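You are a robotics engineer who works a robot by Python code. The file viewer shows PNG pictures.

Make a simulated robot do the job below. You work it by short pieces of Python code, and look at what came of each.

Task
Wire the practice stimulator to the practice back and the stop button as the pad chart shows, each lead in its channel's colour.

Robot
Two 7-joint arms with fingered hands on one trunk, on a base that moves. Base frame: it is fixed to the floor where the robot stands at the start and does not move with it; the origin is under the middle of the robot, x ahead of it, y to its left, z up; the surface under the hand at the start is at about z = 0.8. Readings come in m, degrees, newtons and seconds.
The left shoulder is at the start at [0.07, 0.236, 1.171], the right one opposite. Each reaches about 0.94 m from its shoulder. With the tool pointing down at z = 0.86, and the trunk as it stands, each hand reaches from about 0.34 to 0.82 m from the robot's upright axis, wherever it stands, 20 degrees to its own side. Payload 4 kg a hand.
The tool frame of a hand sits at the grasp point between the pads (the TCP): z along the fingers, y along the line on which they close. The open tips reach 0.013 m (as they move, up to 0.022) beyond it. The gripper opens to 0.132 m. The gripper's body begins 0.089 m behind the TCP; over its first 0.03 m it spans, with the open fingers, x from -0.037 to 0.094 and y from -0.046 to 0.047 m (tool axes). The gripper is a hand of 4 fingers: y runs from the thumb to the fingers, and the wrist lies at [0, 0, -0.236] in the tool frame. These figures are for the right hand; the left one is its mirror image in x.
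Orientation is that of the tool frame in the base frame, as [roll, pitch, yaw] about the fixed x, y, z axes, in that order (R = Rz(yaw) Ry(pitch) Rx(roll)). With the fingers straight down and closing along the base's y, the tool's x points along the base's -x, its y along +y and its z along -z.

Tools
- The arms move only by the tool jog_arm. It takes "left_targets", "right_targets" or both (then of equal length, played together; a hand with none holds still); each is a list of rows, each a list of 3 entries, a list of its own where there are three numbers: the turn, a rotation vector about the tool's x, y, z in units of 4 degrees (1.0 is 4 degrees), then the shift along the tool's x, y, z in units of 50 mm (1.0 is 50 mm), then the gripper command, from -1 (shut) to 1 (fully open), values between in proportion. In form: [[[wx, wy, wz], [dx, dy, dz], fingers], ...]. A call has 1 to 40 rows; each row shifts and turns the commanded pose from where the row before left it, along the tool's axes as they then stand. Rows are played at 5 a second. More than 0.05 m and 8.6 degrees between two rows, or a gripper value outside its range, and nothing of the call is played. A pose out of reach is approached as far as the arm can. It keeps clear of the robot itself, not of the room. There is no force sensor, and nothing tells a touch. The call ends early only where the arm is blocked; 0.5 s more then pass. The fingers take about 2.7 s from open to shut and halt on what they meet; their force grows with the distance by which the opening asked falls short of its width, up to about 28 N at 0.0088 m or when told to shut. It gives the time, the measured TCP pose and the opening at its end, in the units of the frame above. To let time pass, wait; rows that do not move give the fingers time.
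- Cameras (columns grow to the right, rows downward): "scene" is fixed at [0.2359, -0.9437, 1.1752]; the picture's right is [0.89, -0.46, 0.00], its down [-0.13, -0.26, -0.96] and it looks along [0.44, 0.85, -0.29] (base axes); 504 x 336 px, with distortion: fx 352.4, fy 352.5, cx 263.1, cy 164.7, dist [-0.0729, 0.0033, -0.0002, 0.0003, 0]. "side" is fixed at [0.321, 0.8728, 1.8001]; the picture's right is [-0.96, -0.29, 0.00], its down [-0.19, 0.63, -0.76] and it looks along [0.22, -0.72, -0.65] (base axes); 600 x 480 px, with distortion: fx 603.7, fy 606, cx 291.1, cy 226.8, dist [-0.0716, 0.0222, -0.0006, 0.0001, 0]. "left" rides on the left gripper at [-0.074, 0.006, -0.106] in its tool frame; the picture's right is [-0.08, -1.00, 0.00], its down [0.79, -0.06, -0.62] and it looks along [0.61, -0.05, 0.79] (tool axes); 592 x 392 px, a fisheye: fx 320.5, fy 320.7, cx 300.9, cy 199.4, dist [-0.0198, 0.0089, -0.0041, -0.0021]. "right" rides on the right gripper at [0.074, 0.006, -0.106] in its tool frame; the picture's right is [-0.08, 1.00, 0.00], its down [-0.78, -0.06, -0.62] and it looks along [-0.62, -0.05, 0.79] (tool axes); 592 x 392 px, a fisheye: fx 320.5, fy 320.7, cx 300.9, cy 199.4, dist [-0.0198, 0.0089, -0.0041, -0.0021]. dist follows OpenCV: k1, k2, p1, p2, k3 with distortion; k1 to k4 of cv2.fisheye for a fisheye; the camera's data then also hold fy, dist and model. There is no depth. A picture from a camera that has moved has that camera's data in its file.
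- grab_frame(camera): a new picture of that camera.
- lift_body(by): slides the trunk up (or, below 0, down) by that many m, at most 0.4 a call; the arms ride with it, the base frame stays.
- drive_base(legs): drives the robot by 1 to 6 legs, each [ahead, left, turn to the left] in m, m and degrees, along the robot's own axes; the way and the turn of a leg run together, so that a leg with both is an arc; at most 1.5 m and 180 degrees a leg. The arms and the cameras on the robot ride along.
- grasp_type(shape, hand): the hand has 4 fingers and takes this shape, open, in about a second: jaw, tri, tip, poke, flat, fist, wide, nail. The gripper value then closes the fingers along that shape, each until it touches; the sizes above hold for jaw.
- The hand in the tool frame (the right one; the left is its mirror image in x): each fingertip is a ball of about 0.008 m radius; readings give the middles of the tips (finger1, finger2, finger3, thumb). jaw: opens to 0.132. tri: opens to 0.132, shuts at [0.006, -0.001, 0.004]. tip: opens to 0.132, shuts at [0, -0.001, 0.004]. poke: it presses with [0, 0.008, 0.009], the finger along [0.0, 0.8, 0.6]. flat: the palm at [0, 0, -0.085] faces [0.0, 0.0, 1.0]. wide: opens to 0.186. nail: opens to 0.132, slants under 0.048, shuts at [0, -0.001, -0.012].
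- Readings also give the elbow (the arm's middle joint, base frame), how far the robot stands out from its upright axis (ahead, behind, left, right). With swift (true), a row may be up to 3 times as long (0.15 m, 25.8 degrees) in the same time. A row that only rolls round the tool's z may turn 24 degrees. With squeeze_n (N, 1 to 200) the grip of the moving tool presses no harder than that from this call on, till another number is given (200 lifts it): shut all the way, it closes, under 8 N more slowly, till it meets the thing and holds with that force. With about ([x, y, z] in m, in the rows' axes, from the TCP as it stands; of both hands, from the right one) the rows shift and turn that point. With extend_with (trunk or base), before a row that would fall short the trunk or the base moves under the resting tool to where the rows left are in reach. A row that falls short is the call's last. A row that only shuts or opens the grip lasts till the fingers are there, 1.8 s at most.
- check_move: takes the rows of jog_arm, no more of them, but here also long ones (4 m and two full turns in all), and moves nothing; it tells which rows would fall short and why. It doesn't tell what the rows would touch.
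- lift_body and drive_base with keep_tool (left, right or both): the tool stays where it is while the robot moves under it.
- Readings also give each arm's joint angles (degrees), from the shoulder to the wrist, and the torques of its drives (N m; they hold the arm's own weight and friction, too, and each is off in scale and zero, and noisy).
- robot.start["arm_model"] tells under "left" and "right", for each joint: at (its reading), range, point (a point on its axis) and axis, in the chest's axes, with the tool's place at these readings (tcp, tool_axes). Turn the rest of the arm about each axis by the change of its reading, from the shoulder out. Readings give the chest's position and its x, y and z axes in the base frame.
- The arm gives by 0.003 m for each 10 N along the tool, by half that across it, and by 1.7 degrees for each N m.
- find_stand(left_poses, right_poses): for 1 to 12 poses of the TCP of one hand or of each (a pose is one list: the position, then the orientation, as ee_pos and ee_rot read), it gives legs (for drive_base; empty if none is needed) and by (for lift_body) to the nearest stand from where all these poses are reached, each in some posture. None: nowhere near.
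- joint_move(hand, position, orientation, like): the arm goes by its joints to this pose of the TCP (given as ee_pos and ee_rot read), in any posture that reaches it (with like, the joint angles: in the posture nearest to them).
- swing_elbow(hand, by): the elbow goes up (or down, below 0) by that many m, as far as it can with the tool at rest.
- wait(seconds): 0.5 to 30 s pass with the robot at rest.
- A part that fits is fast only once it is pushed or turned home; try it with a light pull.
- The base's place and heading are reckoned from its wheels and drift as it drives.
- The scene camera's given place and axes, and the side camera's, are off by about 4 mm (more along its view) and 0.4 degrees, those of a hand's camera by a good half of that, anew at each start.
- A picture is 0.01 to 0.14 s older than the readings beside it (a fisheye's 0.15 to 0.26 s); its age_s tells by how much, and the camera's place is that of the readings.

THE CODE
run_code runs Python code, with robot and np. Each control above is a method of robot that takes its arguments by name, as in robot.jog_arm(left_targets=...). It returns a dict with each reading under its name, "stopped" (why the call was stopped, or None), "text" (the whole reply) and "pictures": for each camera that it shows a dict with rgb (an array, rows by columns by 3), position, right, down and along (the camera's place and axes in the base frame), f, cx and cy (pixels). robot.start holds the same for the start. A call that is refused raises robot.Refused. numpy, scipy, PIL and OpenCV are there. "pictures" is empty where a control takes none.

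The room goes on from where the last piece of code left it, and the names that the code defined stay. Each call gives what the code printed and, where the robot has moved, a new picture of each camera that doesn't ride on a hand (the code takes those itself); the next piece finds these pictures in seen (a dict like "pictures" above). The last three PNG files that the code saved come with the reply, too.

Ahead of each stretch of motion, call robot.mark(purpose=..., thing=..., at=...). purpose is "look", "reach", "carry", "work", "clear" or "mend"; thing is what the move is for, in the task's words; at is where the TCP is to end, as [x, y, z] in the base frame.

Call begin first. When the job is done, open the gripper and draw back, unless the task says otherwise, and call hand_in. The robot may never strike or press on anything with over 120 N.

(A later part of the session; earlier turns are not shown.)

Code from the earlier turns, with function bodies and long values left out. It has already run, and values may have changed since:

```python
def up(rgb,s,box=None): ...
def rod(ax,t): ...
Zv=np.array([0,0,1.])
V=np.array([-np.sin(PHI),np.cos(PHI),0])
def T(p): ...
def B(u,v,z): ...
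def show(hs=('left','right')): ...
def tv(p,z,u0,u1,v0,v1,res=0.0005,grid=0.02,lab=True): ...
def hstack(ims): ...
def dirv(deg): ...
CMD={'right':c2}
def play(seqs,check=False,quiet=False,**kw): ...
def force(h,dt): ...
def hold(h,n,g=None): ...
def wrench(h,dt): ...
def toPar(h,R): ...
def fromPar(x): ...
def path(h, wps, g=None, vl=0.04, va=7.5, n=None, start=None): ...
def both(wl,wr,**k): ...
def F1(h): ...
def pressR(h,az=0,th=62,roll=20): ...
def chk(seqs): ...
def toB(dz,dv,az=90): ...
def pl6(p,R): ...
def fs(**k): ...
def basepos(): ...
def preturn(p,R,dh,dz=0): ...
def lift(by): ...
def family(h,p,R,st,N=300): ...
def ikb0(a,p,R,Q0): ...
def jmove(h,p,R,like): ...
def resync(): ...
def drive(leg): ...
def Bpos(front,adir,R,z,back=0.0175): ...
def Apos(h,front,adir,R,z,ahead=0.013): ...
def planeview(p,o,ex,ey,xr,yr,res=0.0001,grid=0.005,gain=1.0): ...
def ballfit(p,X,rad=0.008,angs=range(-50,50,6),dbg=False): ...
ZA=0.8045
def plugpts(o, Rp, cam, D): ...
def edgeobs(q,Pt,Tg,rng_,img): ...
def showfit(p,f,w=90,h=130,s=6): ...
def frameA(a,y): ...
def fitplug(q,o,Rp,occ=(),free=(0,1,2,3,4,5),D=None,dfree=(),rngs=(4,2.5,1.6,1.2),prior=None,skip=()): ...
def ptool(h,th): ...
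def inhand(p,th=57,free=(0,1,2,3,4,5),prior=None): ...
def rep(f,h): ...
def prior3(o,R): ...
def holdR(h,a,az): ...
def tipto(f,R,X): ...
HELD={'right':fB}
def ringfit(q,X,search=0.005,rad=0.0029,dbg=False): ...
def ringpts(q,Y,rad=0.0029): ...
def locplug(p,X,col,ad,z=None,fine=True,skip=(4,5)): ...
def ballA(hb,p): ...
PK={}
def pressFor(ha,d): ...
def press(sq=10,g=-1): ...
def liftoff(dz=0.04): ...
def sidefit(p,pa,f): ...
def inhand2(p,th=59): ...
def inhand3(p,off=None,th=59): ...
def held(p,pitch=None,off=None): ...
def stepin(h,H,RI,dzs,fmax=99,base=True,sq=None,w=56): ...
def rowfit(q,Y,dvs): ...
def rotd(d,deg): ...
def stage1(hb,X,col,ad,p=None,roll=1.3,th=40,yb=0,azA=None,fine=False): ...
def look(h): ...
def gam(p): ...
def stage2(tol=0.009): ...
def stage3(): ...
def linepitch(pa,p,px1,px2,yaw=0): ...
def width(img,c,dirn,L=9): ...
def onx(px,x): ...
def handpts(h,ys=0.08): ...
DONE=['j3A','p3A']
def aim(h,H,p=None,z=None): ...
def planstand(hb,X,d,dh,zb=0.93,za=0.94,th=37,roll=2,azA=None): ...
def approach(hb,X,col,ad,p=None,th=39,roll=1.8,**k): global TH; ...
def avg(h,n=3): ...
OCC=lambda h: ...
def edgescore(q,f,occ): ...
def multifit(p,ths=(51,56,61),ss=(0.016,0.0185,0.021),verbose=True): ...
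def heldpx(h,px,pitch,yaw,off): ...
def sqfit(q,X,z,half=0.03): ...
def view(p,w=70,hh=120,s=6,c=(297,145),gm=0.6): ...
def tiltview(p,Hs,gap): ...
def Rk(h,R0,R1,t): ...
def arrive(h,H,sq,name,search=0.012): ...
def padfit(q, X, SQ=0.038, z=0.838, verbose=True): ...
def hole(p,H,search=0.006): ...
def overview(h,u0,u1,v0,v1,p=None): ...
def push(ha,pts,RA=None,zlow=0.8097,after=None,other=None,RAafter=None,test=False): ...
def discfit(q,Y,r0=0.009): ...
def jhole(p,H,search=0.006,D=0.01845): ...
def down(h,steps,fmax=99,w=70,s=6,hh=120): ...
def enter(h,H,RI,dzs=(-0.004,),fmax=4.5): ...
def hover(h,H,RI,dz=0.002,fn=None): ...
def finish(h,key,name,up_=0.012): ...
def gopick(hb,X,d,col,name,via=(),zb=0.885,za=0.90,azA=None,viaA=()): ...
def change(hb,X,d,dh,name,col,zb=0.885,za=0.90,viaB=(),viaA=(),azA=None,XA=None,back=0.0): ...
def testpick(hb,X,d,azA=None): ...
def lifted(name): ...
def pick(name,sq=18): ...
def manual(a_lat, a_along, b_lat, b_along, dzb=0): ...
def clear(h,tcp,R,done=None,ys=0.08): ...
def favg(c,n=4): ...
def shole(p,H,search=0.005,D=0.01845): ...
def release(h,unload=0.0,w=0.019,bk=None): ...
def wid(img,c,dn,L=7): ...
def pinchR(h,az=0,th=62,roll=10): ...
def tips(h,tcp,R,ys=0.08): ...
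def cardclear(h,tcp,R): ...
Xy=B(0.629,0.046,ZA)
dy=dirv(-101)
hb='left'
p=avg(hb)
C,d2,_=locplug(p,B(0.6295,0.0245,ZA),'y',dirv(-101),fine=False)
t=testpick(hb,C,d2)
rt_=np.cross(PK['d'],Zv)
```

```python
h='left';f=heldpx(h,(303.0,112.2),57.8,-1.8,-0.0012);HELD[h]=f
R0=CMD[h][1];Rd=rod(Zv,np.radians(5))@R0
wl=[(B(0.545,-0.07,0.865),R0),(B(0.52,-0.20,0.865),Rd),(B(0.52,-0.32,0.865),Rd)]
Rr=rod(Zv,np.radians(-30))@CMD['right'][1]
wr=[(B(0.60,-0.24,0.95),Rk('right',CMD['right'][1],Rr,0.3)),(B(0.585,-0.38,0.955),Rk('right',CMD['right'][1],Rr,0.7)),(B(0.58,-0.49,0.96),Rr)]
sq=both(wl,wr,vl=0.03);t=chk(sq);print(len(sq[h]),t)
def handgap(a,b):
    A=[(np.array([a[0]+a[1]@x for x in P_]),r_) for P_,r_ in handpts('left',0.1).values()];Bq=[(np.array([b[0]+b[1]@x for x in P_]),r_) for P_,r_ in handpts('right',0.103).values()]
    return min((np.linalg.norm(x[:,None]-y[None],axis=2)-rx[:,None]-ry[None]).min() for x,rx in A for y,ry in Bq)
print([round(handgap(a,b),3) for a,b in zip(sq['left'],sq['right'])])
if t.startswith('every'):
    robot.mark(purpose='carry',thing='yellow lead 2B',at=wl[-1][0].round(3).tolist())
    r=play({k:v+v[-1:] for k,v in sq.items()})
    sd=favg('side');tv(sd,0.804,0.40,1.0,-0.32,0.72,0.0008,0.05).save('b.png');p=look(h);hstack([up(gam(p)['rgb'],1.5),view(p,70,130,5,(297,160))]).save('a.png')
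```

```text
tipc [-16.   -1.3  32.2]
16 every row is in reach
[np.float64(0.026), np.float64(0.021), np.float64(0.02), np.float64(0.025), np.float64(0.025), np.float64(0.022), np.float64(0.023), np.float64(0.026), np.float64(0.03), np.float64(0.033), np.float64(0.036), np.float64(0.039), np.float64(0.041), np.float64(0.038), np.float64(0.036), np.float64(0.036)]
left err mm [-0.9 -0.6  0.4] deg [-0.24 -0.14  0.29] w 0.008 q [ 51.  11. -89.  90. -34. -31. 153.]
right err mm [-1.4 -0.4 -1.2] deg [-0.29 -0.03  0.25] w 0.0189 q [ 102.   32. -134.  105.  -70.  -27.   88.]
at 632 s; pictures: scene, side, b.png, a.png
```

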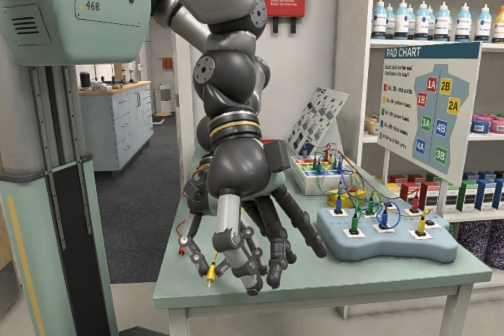

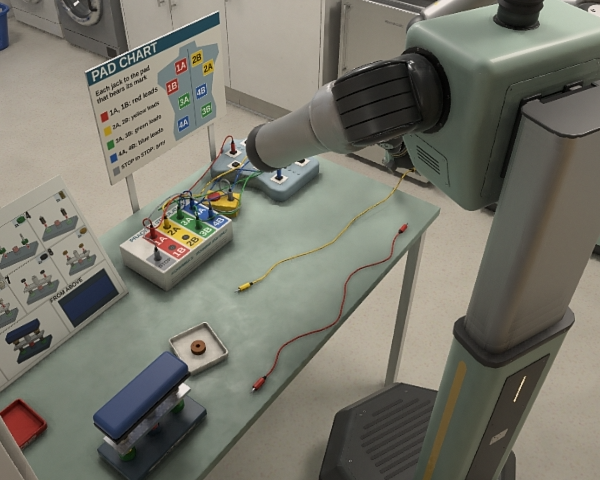

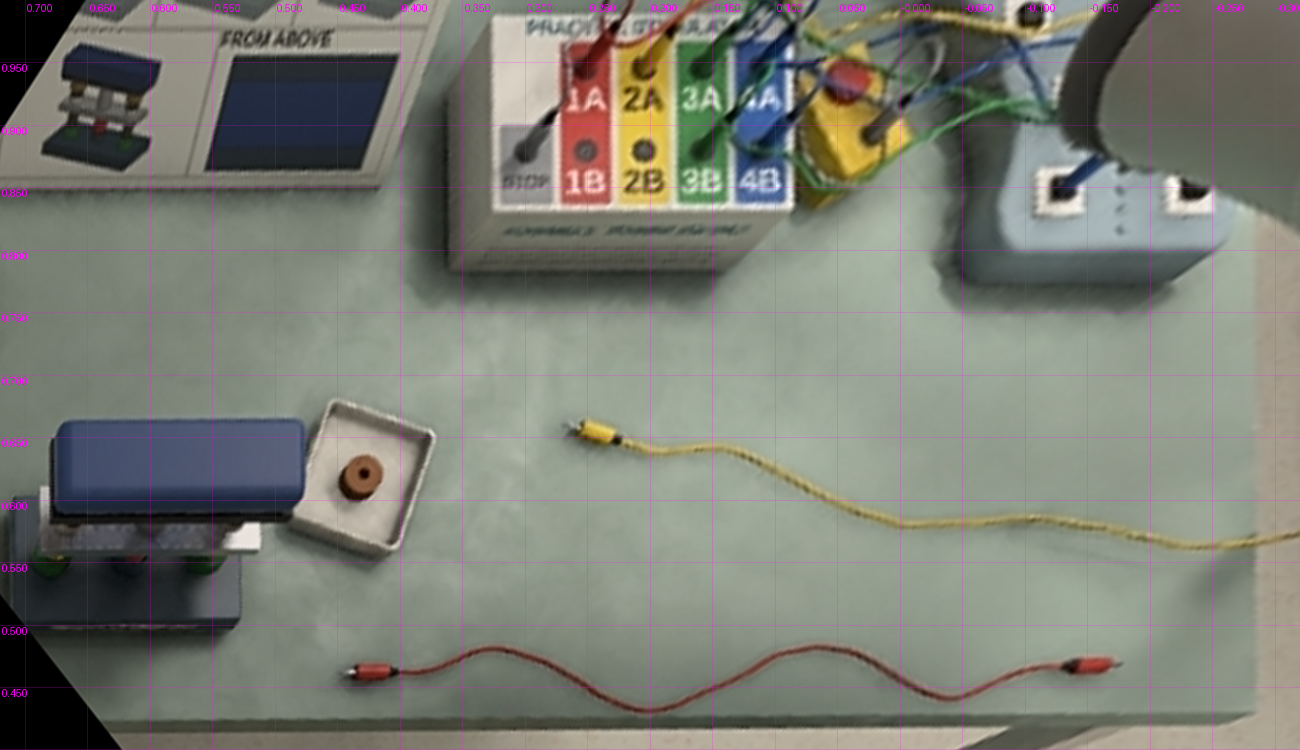

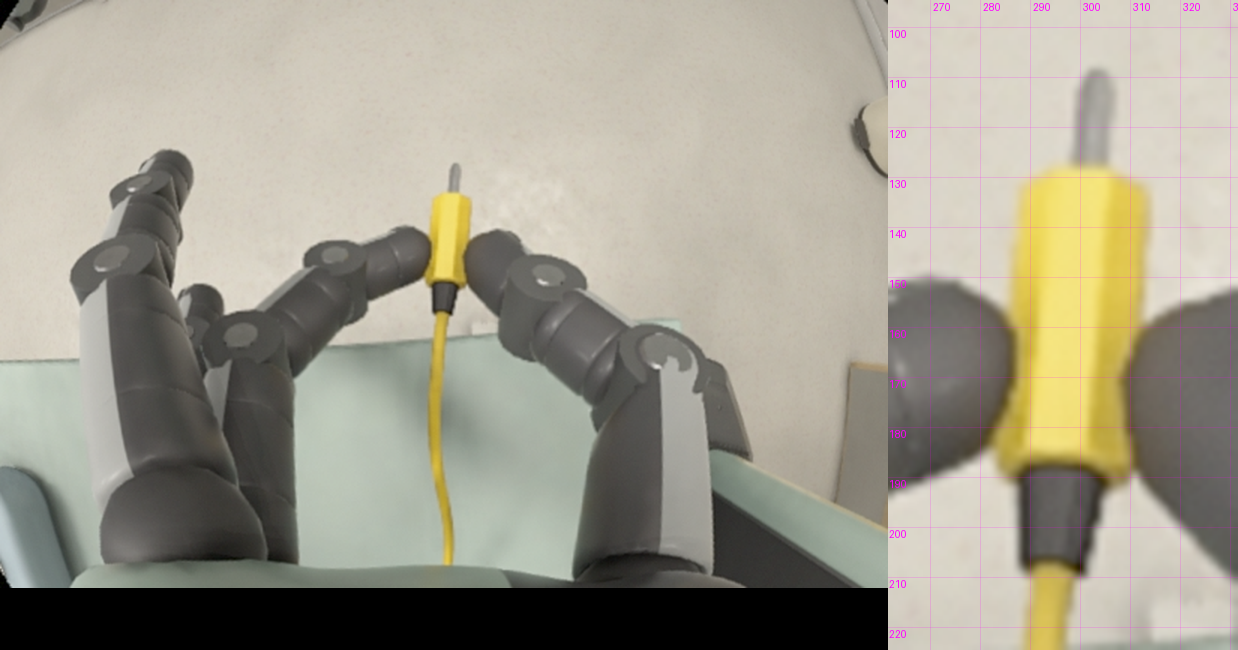

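```python
f=heldpx(h,(303.4,112.0),57.8,-1.8,-0.0012);HELD[h]=f
H=B(0.823,0.232,0.8577)
for az in(-100,-90,-80,-70): RI=holdR(h,f['a'],az);print(az,clear(h,tipto(f,RI,H-[0,0,0.014]),RI))
RI=holdR(h,f['a'],-92);R0=CMD[h][1]
end=tipto(f,RI,H+[0,0,0.034]-V*0.012)
wps=[(B(0.61,-0.16,0.94),Rk(h,R0,RI,0.25)),(B(0.72,0.06,0.99),Rk(h,R0,RI,0.7)),(B(0.795,0.19,0.975),Rk(h,R0,RI,0.95)),(end,RI)]
sq={h:path(h,wps,vl=0.045,va=8.2)}
for s in sq[h][-7:]: print(T(s[0]).round(3),clear(h,s[0],s[1]))
t=chk(sq);print(len(sq[h]),t)
if t.startswith('every'): p,Y=arrive(h,H,sq,'yellow lead 2B',search=0.014)
```

```text
tipc [-16.1  -1.5  32.3]
-100 thumb 10(j2A) | f2 12(stim) | spare_lo 22(stim) | spare_hi 41(stim) | cam 25(jS)
-90 thumb 11(stim) | f2 12(stim) | spare_lo 26(stim) | spare_hi 40(stim) | cam 24(jS)
-80 thumb 11(stim) | f2 12(stim) | spare_lo 29(stim) | spare_hi 37(stim) | cam 28(jS)
-70 thumb 11(stim) | f2 12(stim) | spare_lo 29(stim) | spare_hi 34(stim) | cam 38(jS)
[0.741 0.099 0.989] thumb 104(j4B) | f2 131(j4B) | spare_lo 182(stim) | spare_hi 192(stim) | cam 176(j3B)
[0.752 0.121 0.987] thumb 94(j4B) | f2 115(j4B) | spare_lo 167(stim) | spare_hi 178(stim) | cam 164(j3B)
[0.765 0.144 0.984] thumb 84(j4B) | f2 101(j4B) | spare_lo 153(stim) | spare_hi 164(stim) | cam 156(jS)
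[0.78  0.168 0.98 ] thumb 78(j3B) | f2 91(j4B) | spare_lo 137(stim) | spare_hi 148(j4B) | cam 133(jS)
[0.798 0.193 0.973] thumb 65(j3B) | f2 74(j3B) | spare_lo 116(stim) | spare_hi 131(j4B) | cam 112(jS)
[0.816 0.216 0.943] thumb 40(j3B) | f2 43(j3B) | spare_lo 76(stim) | spare_hi 96(j3B) | cam 77(jS)
[0.823 0.224 0.93 ] thumb 34(j3B) | f2 35(j3B) | spare_lo 59(stim) | spare_hi 82(stim) | cam 64(jS)
24 every row is in reach
left err mm [-4.6  1.8 -1.4] deg [ 0.57  0.33 -0.22] w 0.008 q [  75.   79. -101.   90.  -46.   24.  -52.]
ring [0.8259 0.2278 0.8577] 0.9
at 638 s; pictures: scene, side, a.png, b.png
```

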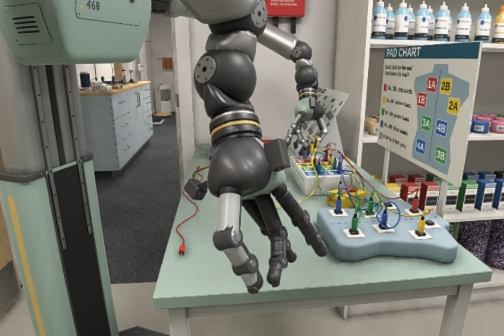

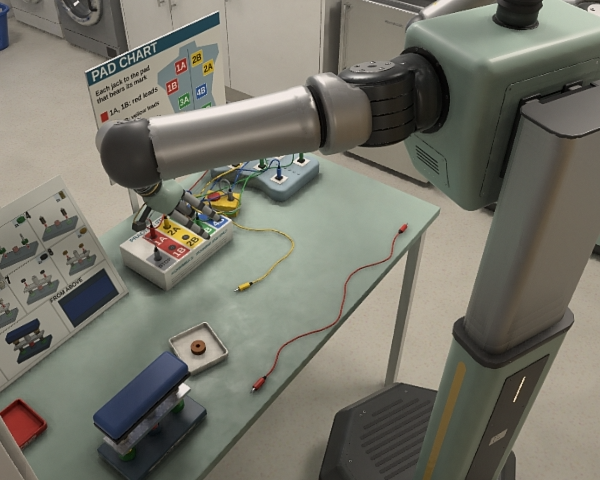

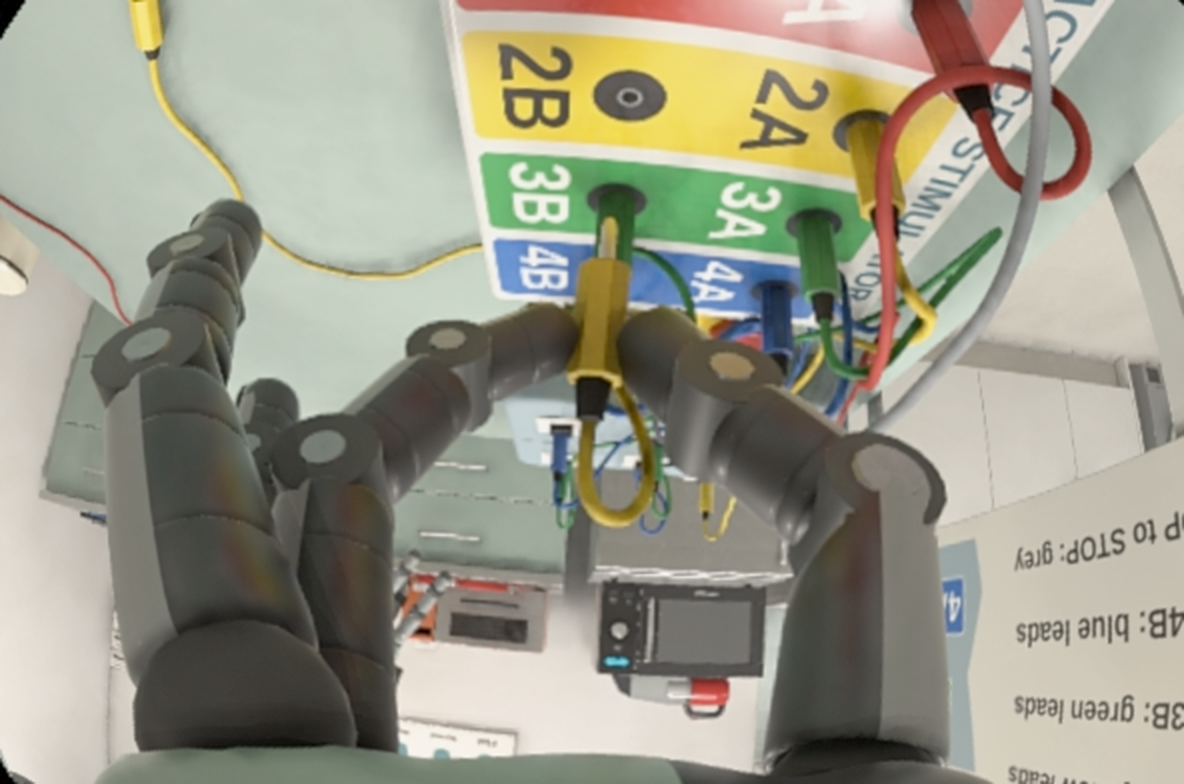

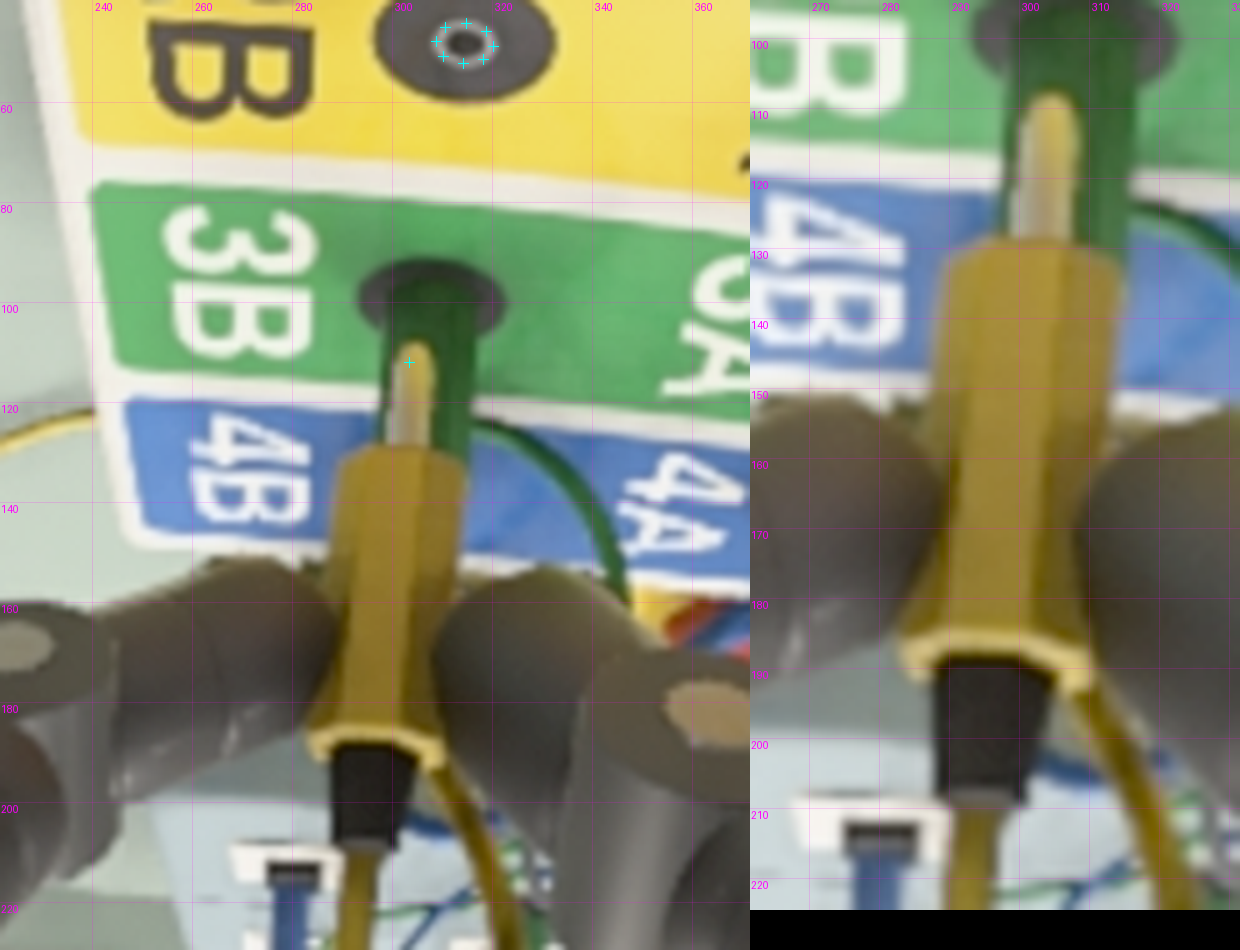

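```python
f=heldpx(h,(304.4,111.7),57.8,-2.5,-0.0012);HELD[h]=f;RI=holdR(h,f['a'],-92)
H=jhole(p,Y)
robot.mark(purpose='work',thing='yellow lead into jack 2B',at=tipto(f,RI,H-[0,0,0.014]).round(3).tolist())
H2,im=hover(h,H,RI,0.0035,jhole);p=look(h);hstack([up(gam(p)['rgb'],1.5),im]).save('a.png')
```

```text
tipc [-16.2  -1.9  32.5]
 ring [0.8259 0.2278 0.8577] 0.9 k [0.987] -> [0.8259 0.2293 0.8593]
 ring [0.8241 0.2306 0.8593] 0.87 k [0.997 0.995] -> [0.8241 0.2311 0.8597]
 tip [0.8259 0.2293 0.8629] hole-tip mm [-1.8  1.7 -3.2] err [-2.1  2.4 -1.1]
at 640 s; pictures: scene, side, a.png
```

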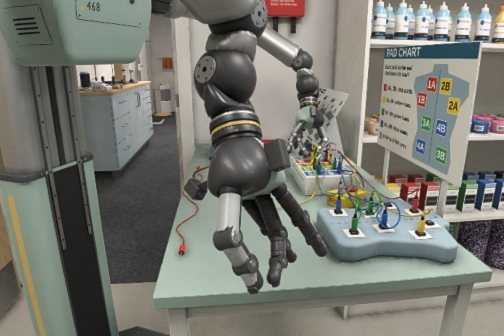

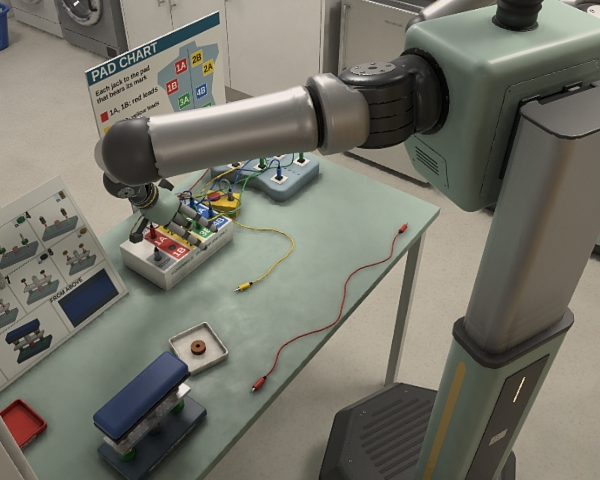

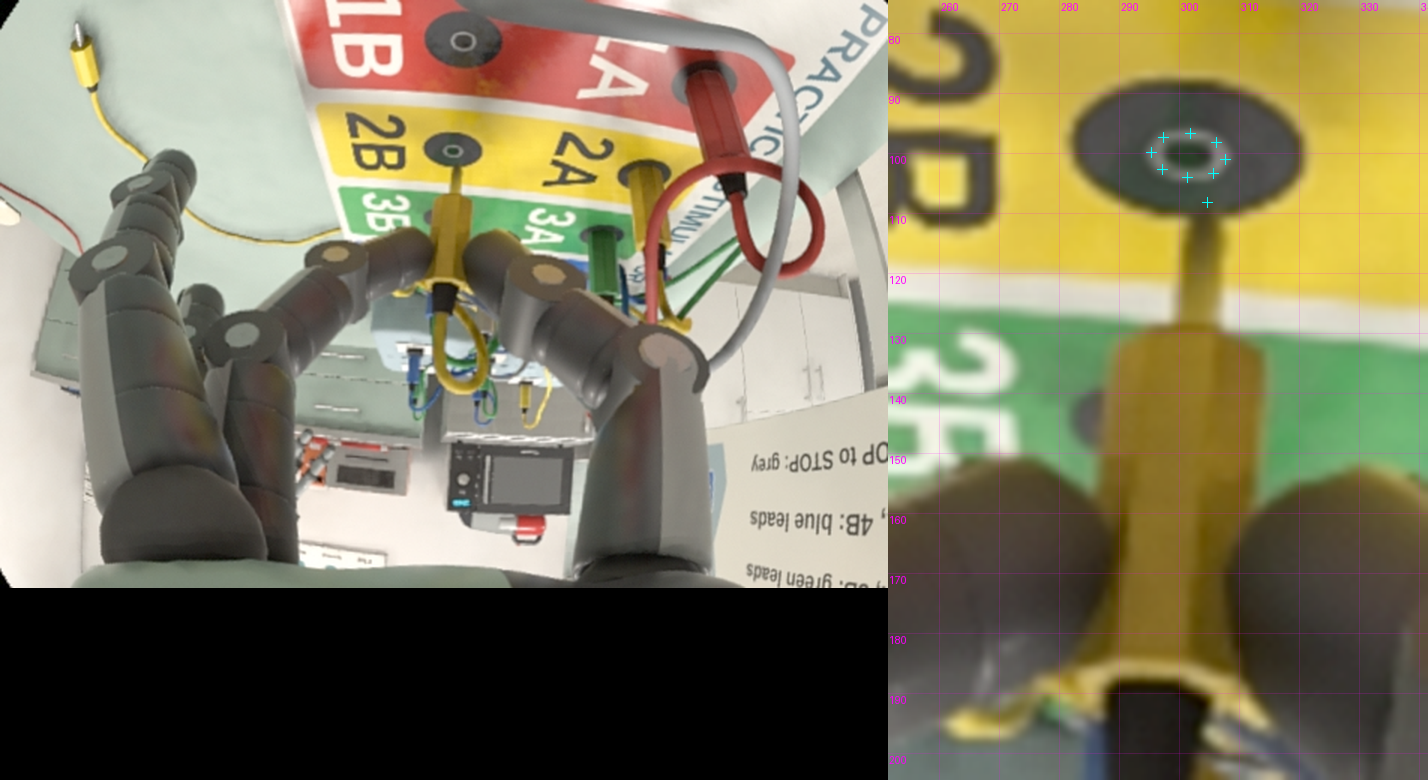

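```python
H=H2
ims,F=enter(h,H,RI,(-0.005,));hstack(ims).save('a.png')
```

```text
-0.005 [-0.4 -0.3  2. ] [-1.1  1.3  0.6] 0.008
at 641 s; pictures: scene, side, a.png
```

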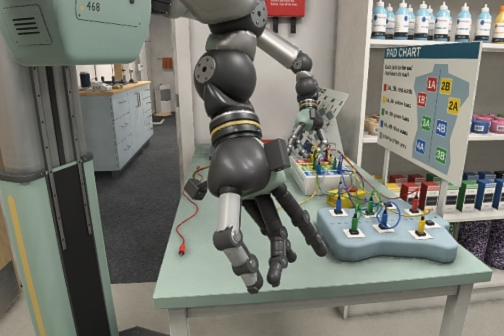

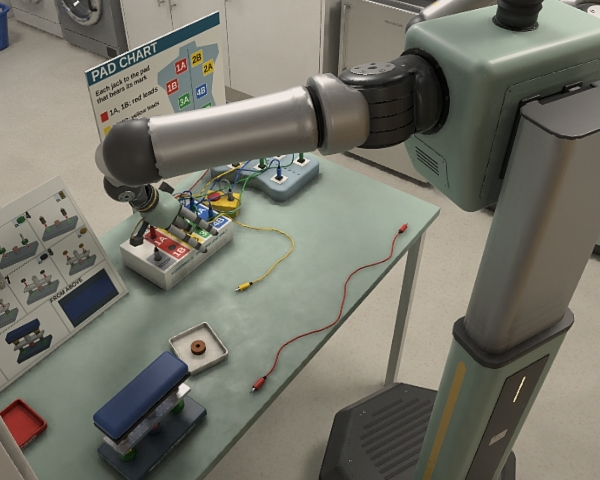

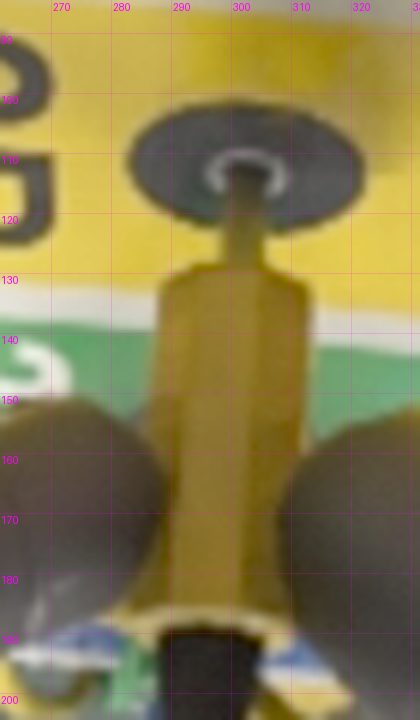

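```python
ims,F=down(h,[0.013,0.004,0.003,0.002],fmax=15);hstack(ims).save('a.png')
```

```text
0.013 [ 0.2  0.9 11.5] [-1.1  1.6  6.3] 0.0082
0.004 [ 0.5  0.2 11.1] [-0.4  1.5  5.8] 0.0084
0.003 [-0.8  0.7 17.3] [-0.3  1.7  8.3] 0.0088
at 643 s; pictures: scene, side, a.png
```

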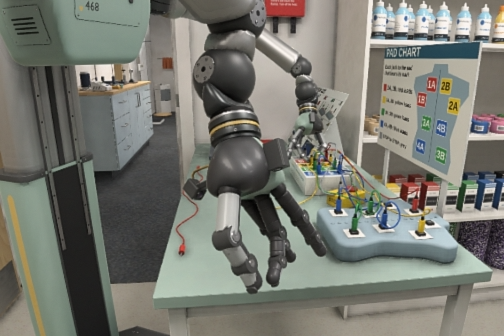

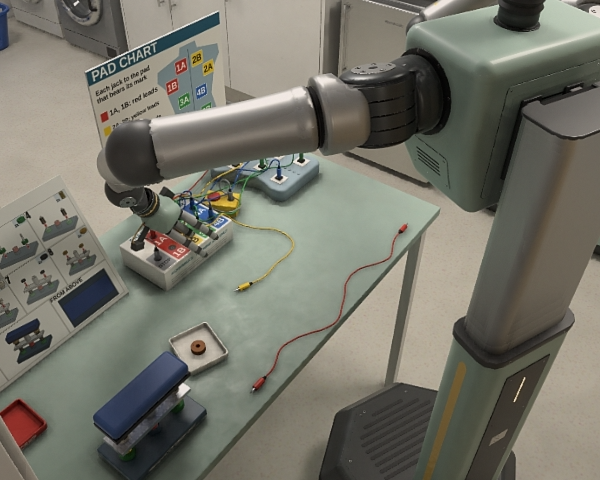

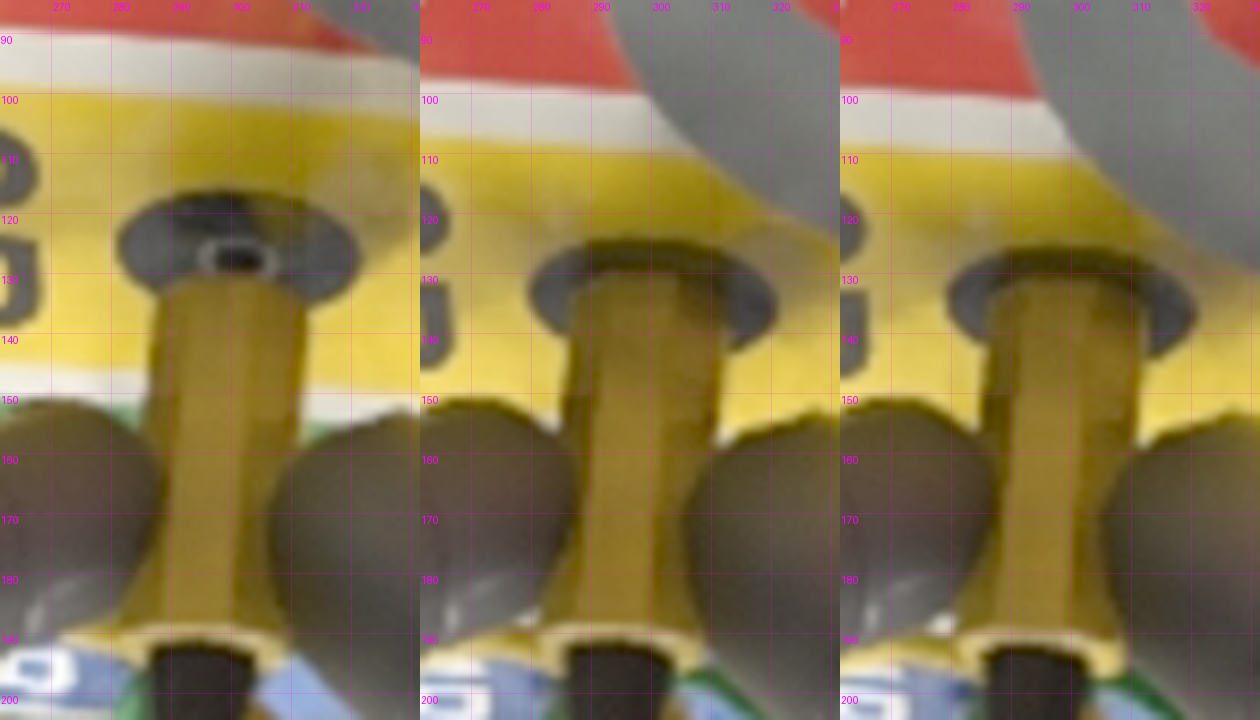

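```python
finish(h,'j2B','yellow lead 2B',0.0112);print(DONE)
p=look(h);up(gam(p)['rgb'],2).save('c.png');show()
```

```text
-0.0112 [ 2.9 -0.6 -8.3] [-1.5  2.8 -2.4] 0.008
['j3A', 'p3A', 'j4A', 'p4A', 'p2A', 'j2A', 'j1A', 'p1A', 'p4B', 'j4B', 'pS', 'j3B', 'p3B', 'jS', 'j2B']
left uvz [0.8248 0.2549 0.9365] rot [177.7, -32.6, -110.9] w 0.0189 q [80.0, 80.0, -105.8, 87.4, -47.9, 27.9, -55.0]
right uvz [ 0.5792 -0.4872  0.9586] rot [-157.9, 26.2, 126.2] w 0.0189 q [102.3, 31.5, -133.6, 104.7, -70.3, -27.2, 87.9]
t 647.4 base [0.2074, -0.0265, -44.9] chest [0.2067 0.0458 1.3593]
at 647 s; pictures: scene, side, a.png, b.png, c.png
```

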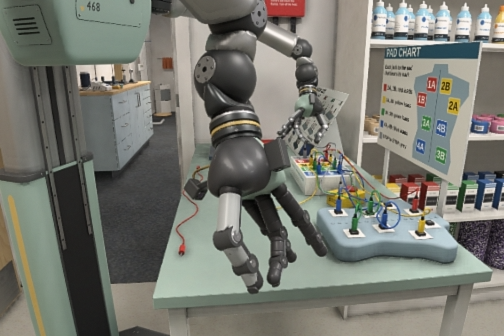

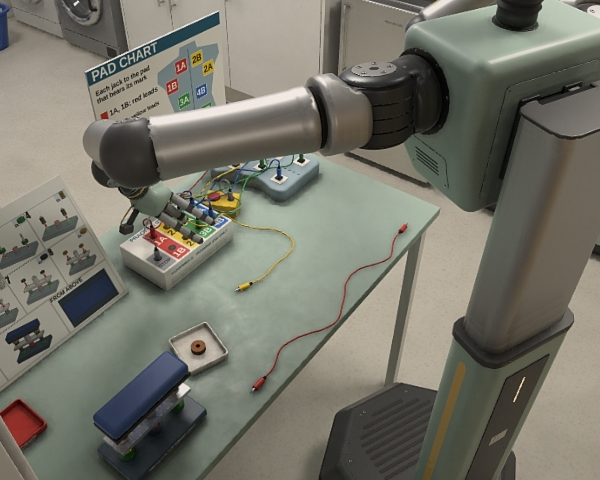

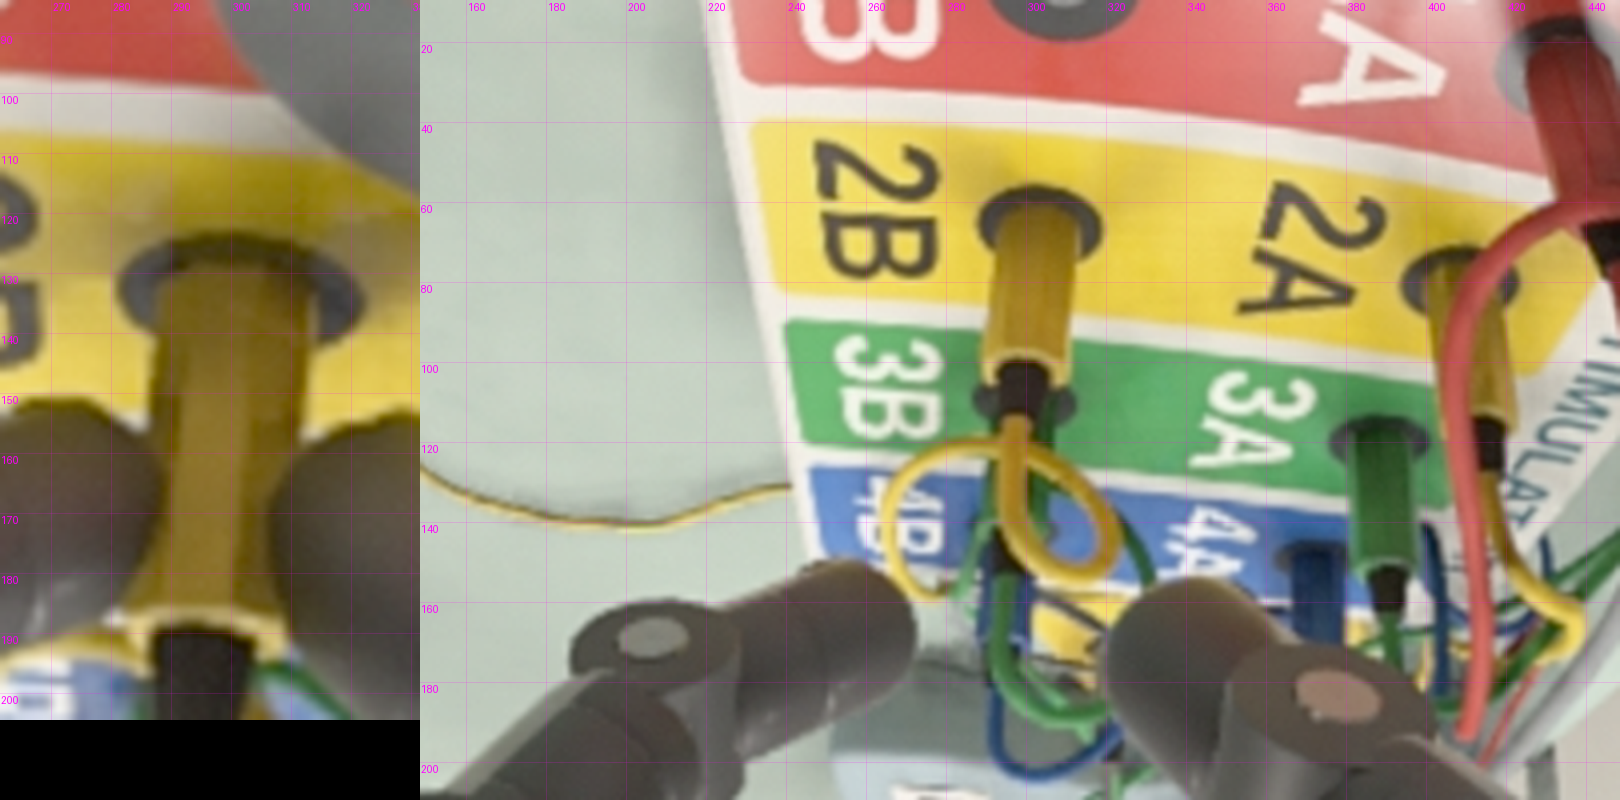

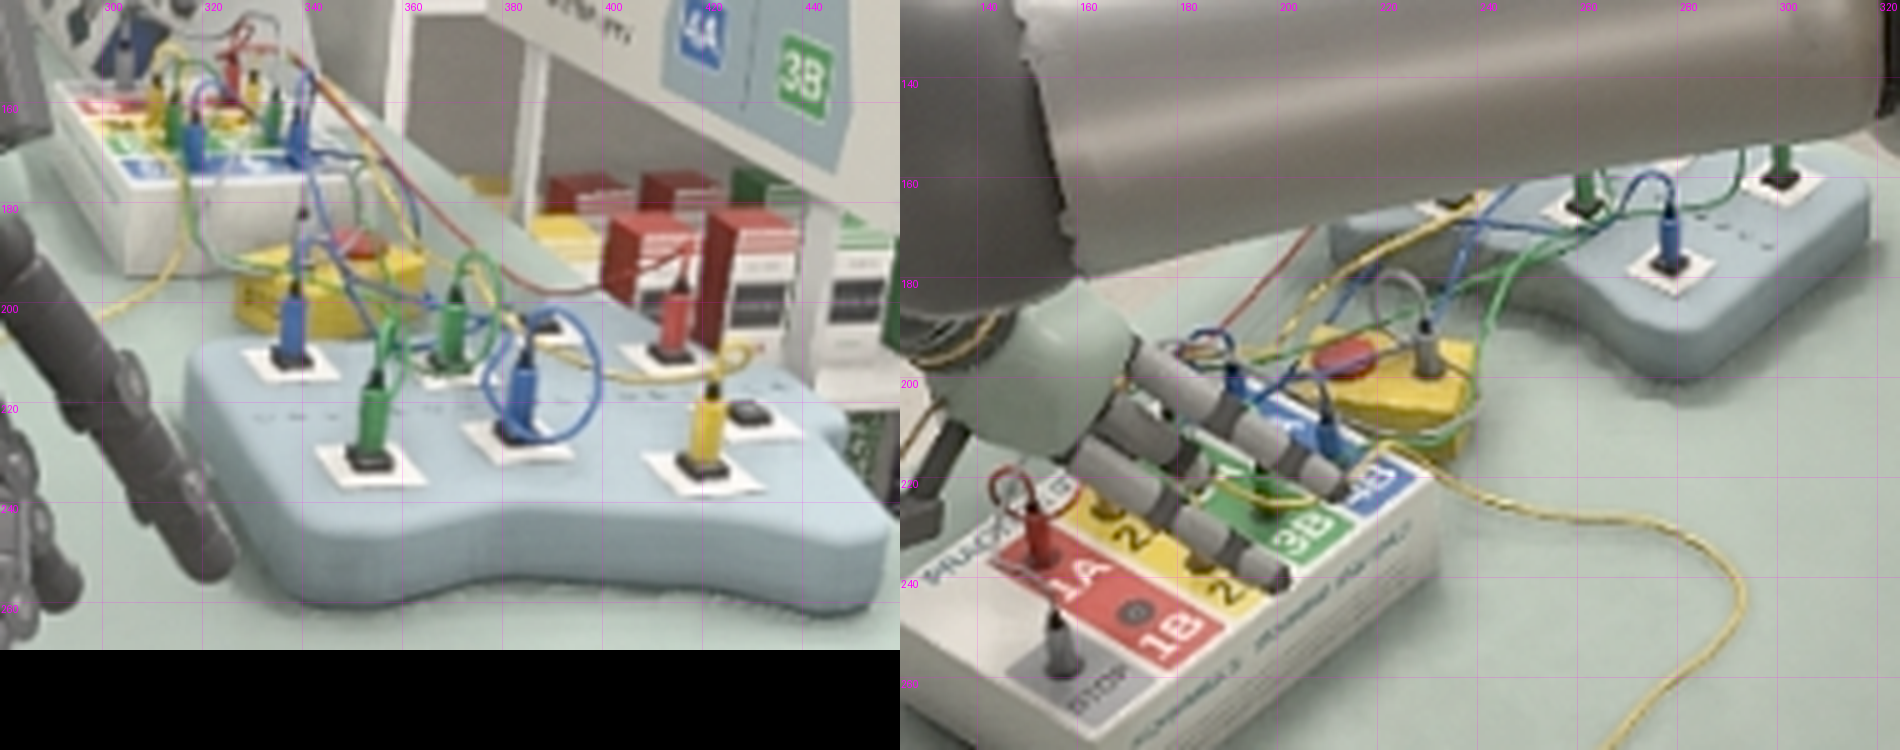

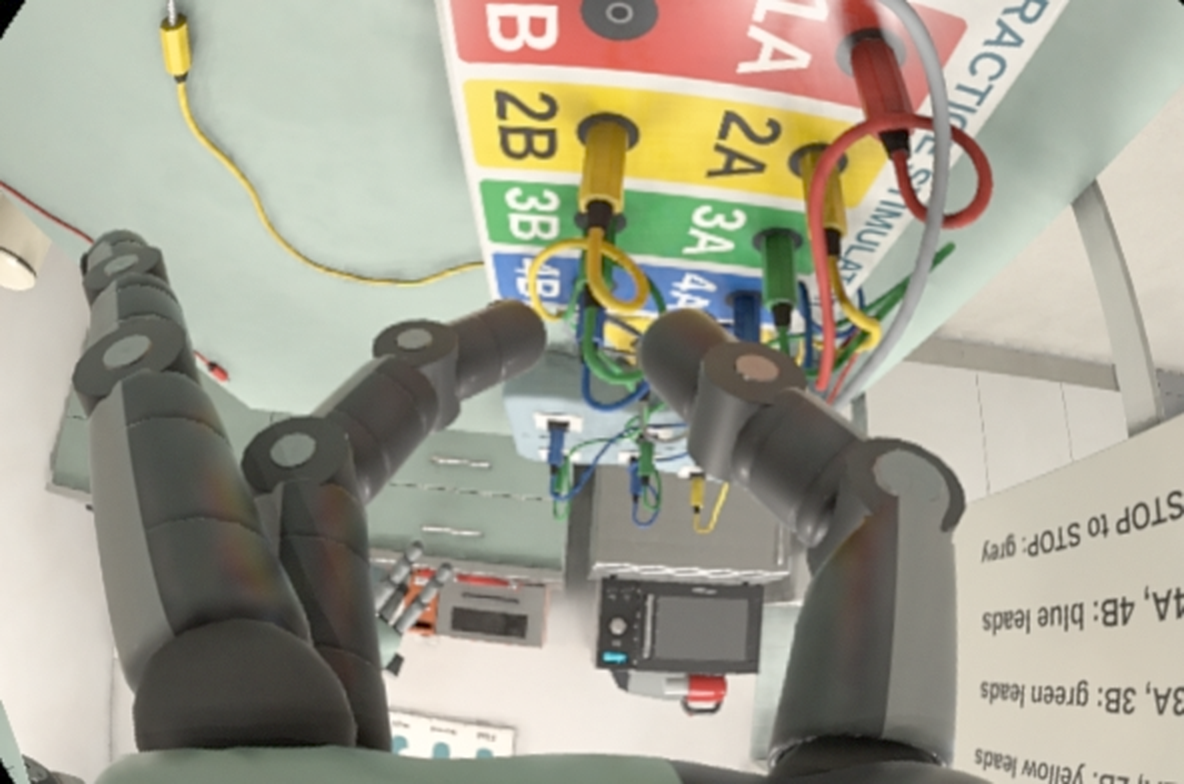

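```python
X=B(0.455,-0.161,ZA);d=dirv(-88)
res=gopick('left',X,d,'r','red lead 1B',via=[(B(0.76,0.21,0.975),0.15),(B(0.60,0.02,0.94),0.65)])
if res:
    p,C,d2=res;print(testpick('left',C,d2))
```

```text
26 every row is in reach
left err mm [ 0.9 -0.6 -1.5] deg [-0.46 -0.32  0.02] w 0.0189 q [  48.   33. -105.  125.  -13.  -54.  153.]
right err mm [-0.1 -0.3 -2.1] deg [-0.14  0.23 -0.18] w 0.0189 q [  94.   20. -138.  137.  -76.  -59.   91.]
 plug [ 0.453  -0.1534  0.8045] dir -91.3 size [11.4 23.9] rms None
every row is in reach
at 654 s; pictures: scene, side, a.png
```

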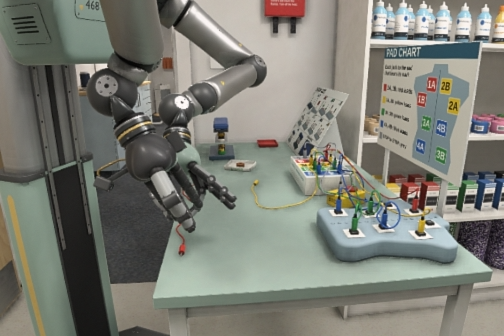

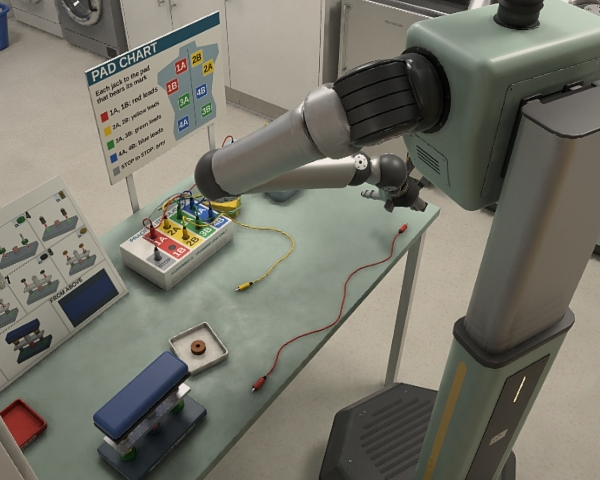

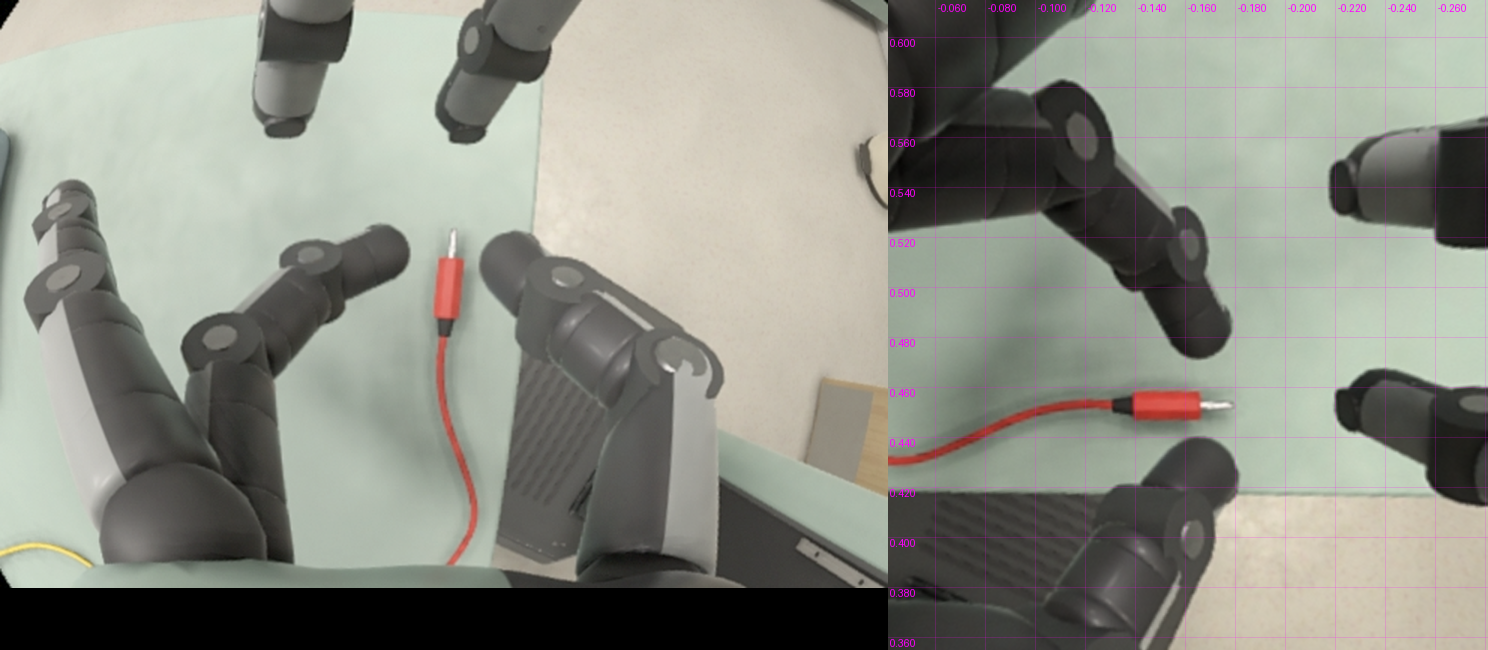

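```python
ok=approach('left',C,'r',d2,p);print(ok);show()
```

```text
plug [ 0.4529 -0.1518  0.8045] dir -90.3 size [11.3 26.9] rms None
 plug [ 0.4538 -0.1553  0.8045] dir -89.8 size [11.3 27. ] rms 0.34
 ball off mm [-2.2 -0.9]
 F [0.4 1.9 5.1] dz [np.float64(1.5), np.float64(-1.0)]
 plug [ 0.4541 -0.154   0.8045] dir -89.9 size [11.6 27.5] rms 0.4
 ball off mm [-2.   1.2]
 corr B [0.3 1.3 0. ] A [ 0.  -0.3 -0. ]
True
left uvz [ 0.4537 -0.1476  0.8162] rot [177.4, 39.5, 67.8] w 0.0189 q [43.9, 32.2, -110.5, 114.6, 0.6, -44.3, 140.7]
right uvz [ 0.4801 -0.2776  0.8527] rot [-157.6, 26.0, 169.7] w 0.0189 q [80.6, 17.8, -138.7, 124.8, -70.5, -66.1, 85.9]
t 656.6 base [0.2074, -0.0265, -44.9] chest [0.2051 0.0456 1.3593]
at 657 s; pictures: scene, side, a.png
```

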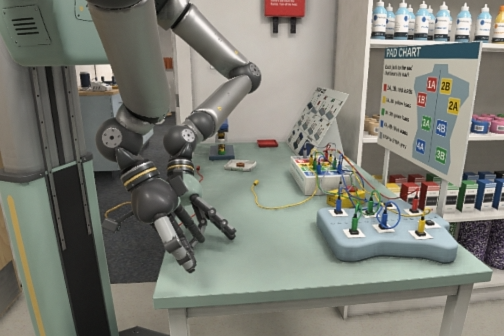

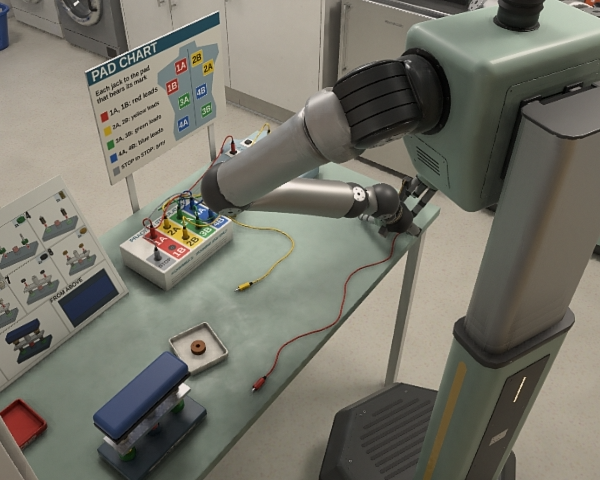

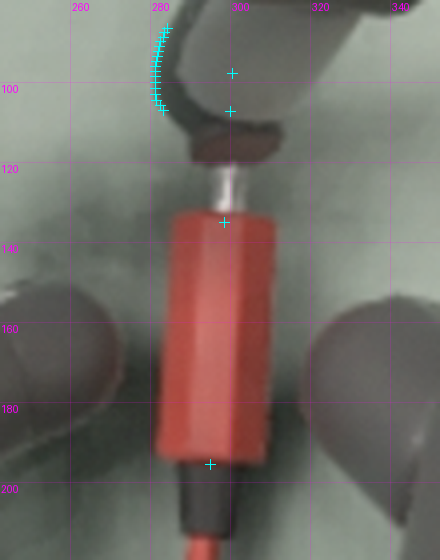

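```python
rt_=np.cross(PK['d'],Zv);PK['a']=PK['a']+rt_*0.0004
pick('red lead 1B')
```

```text
right err mm [-2.4  1.  -2.1] deg [-0.6   0.17 -0.07] w 0.0189 q [  78.   22. -136.  124.  -66.  -68.   77.]
left err mm [ 1.8 -1.4 -0.3] deg [-0.9  -0.53  0.08] w 0.007 q [  44.   32. -111.  115.    1.  -45.  140.]
[[-0.0228, 0.081, 0.0022], [0.0006, 0.0109, 0.0048], [0.0229, 0.0895, -0.0018], [0.0001, -0.0124, 0.0027]]
 s 19.5 off -1.5
pitch 56.3 yaw -2.5 pinch in plug frame mm [-19.5  -0.4   1.1] tip [-17.7  -1.1  33. ] rms 0.23 sd [0.4 0.1 0.6 0.8 1.  0.2]
right err mm [-0.4  0.  -0.3] deg [-0.25  0.04 -0.11] w 0.0189 q [  90.   12. -138.  136.  -83.  -58.  106.]
left err mm [ 0.7  1.3 -1.2] deg [-0.69 -0.42 -0.15] w 0.007 q [  47.   34. -109.  121.   -5.  -49.  146.]
[[-0.0233, 0.0783, 0.0039], [0.0006, 0.0109, 0.0048], [0.0228, 0.0782, 0.0043], [0.0006, -0.0125, 0.003]]
pitch 58.6 yaw -2.0 pinch in plug frame mm [-20.2  -0.5   1.4] tip [-16.6  -0.8  34.4] rms 0.27 sd [0.5 0.1 0.8 0.8 0.7 0.2]
pitch 60.7 yaw -1.8 pinch in plug frame mm [-15.5  -1.    4. ] tip [-10.8  -0.3  32.2] rms 0.21 sd [0.1 0.2 1.3 1.1]
tipc [-0.0155 -0.0007  0.0328]
0.841 pitch 58.3 yaw -2.0 pinch in plug frame mm [-19.6  -0.4   0.6] tip [-17.1  -0.8  33.4] rms 0.31 sd [0.4 0.1 0.6 0.7 0.6 0.2]
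0.841 pitch 58.2 yaw -2.0 pinch in plug frame mm [-19.6  -0.4   0.7] tip [-17.1  -0.8  33.4] rms 0.28 sd [0.4 0.1 0.6 0.7 0.6 0.2]
0.806 pitch 58.6 yaw -2.0 pinch in plug frame mm [-20.3  -0.5   1.6] tip [-16.5  -0.8  34.6] rms 0.26 sd [0.6 0.1 0.8 0.8 0.8 0.2]
0.806 pitch 58.5 yaw -2.0 pinch in plug frame mm [-20.4  -0.5   1.7] tip [-16.5  -0.8  34.7] rms 0.27 sd [0.6 0.1 0.8 0.8 0.8 0.2]
at 662 s; pictures: scene, side, a.png, b.png
```

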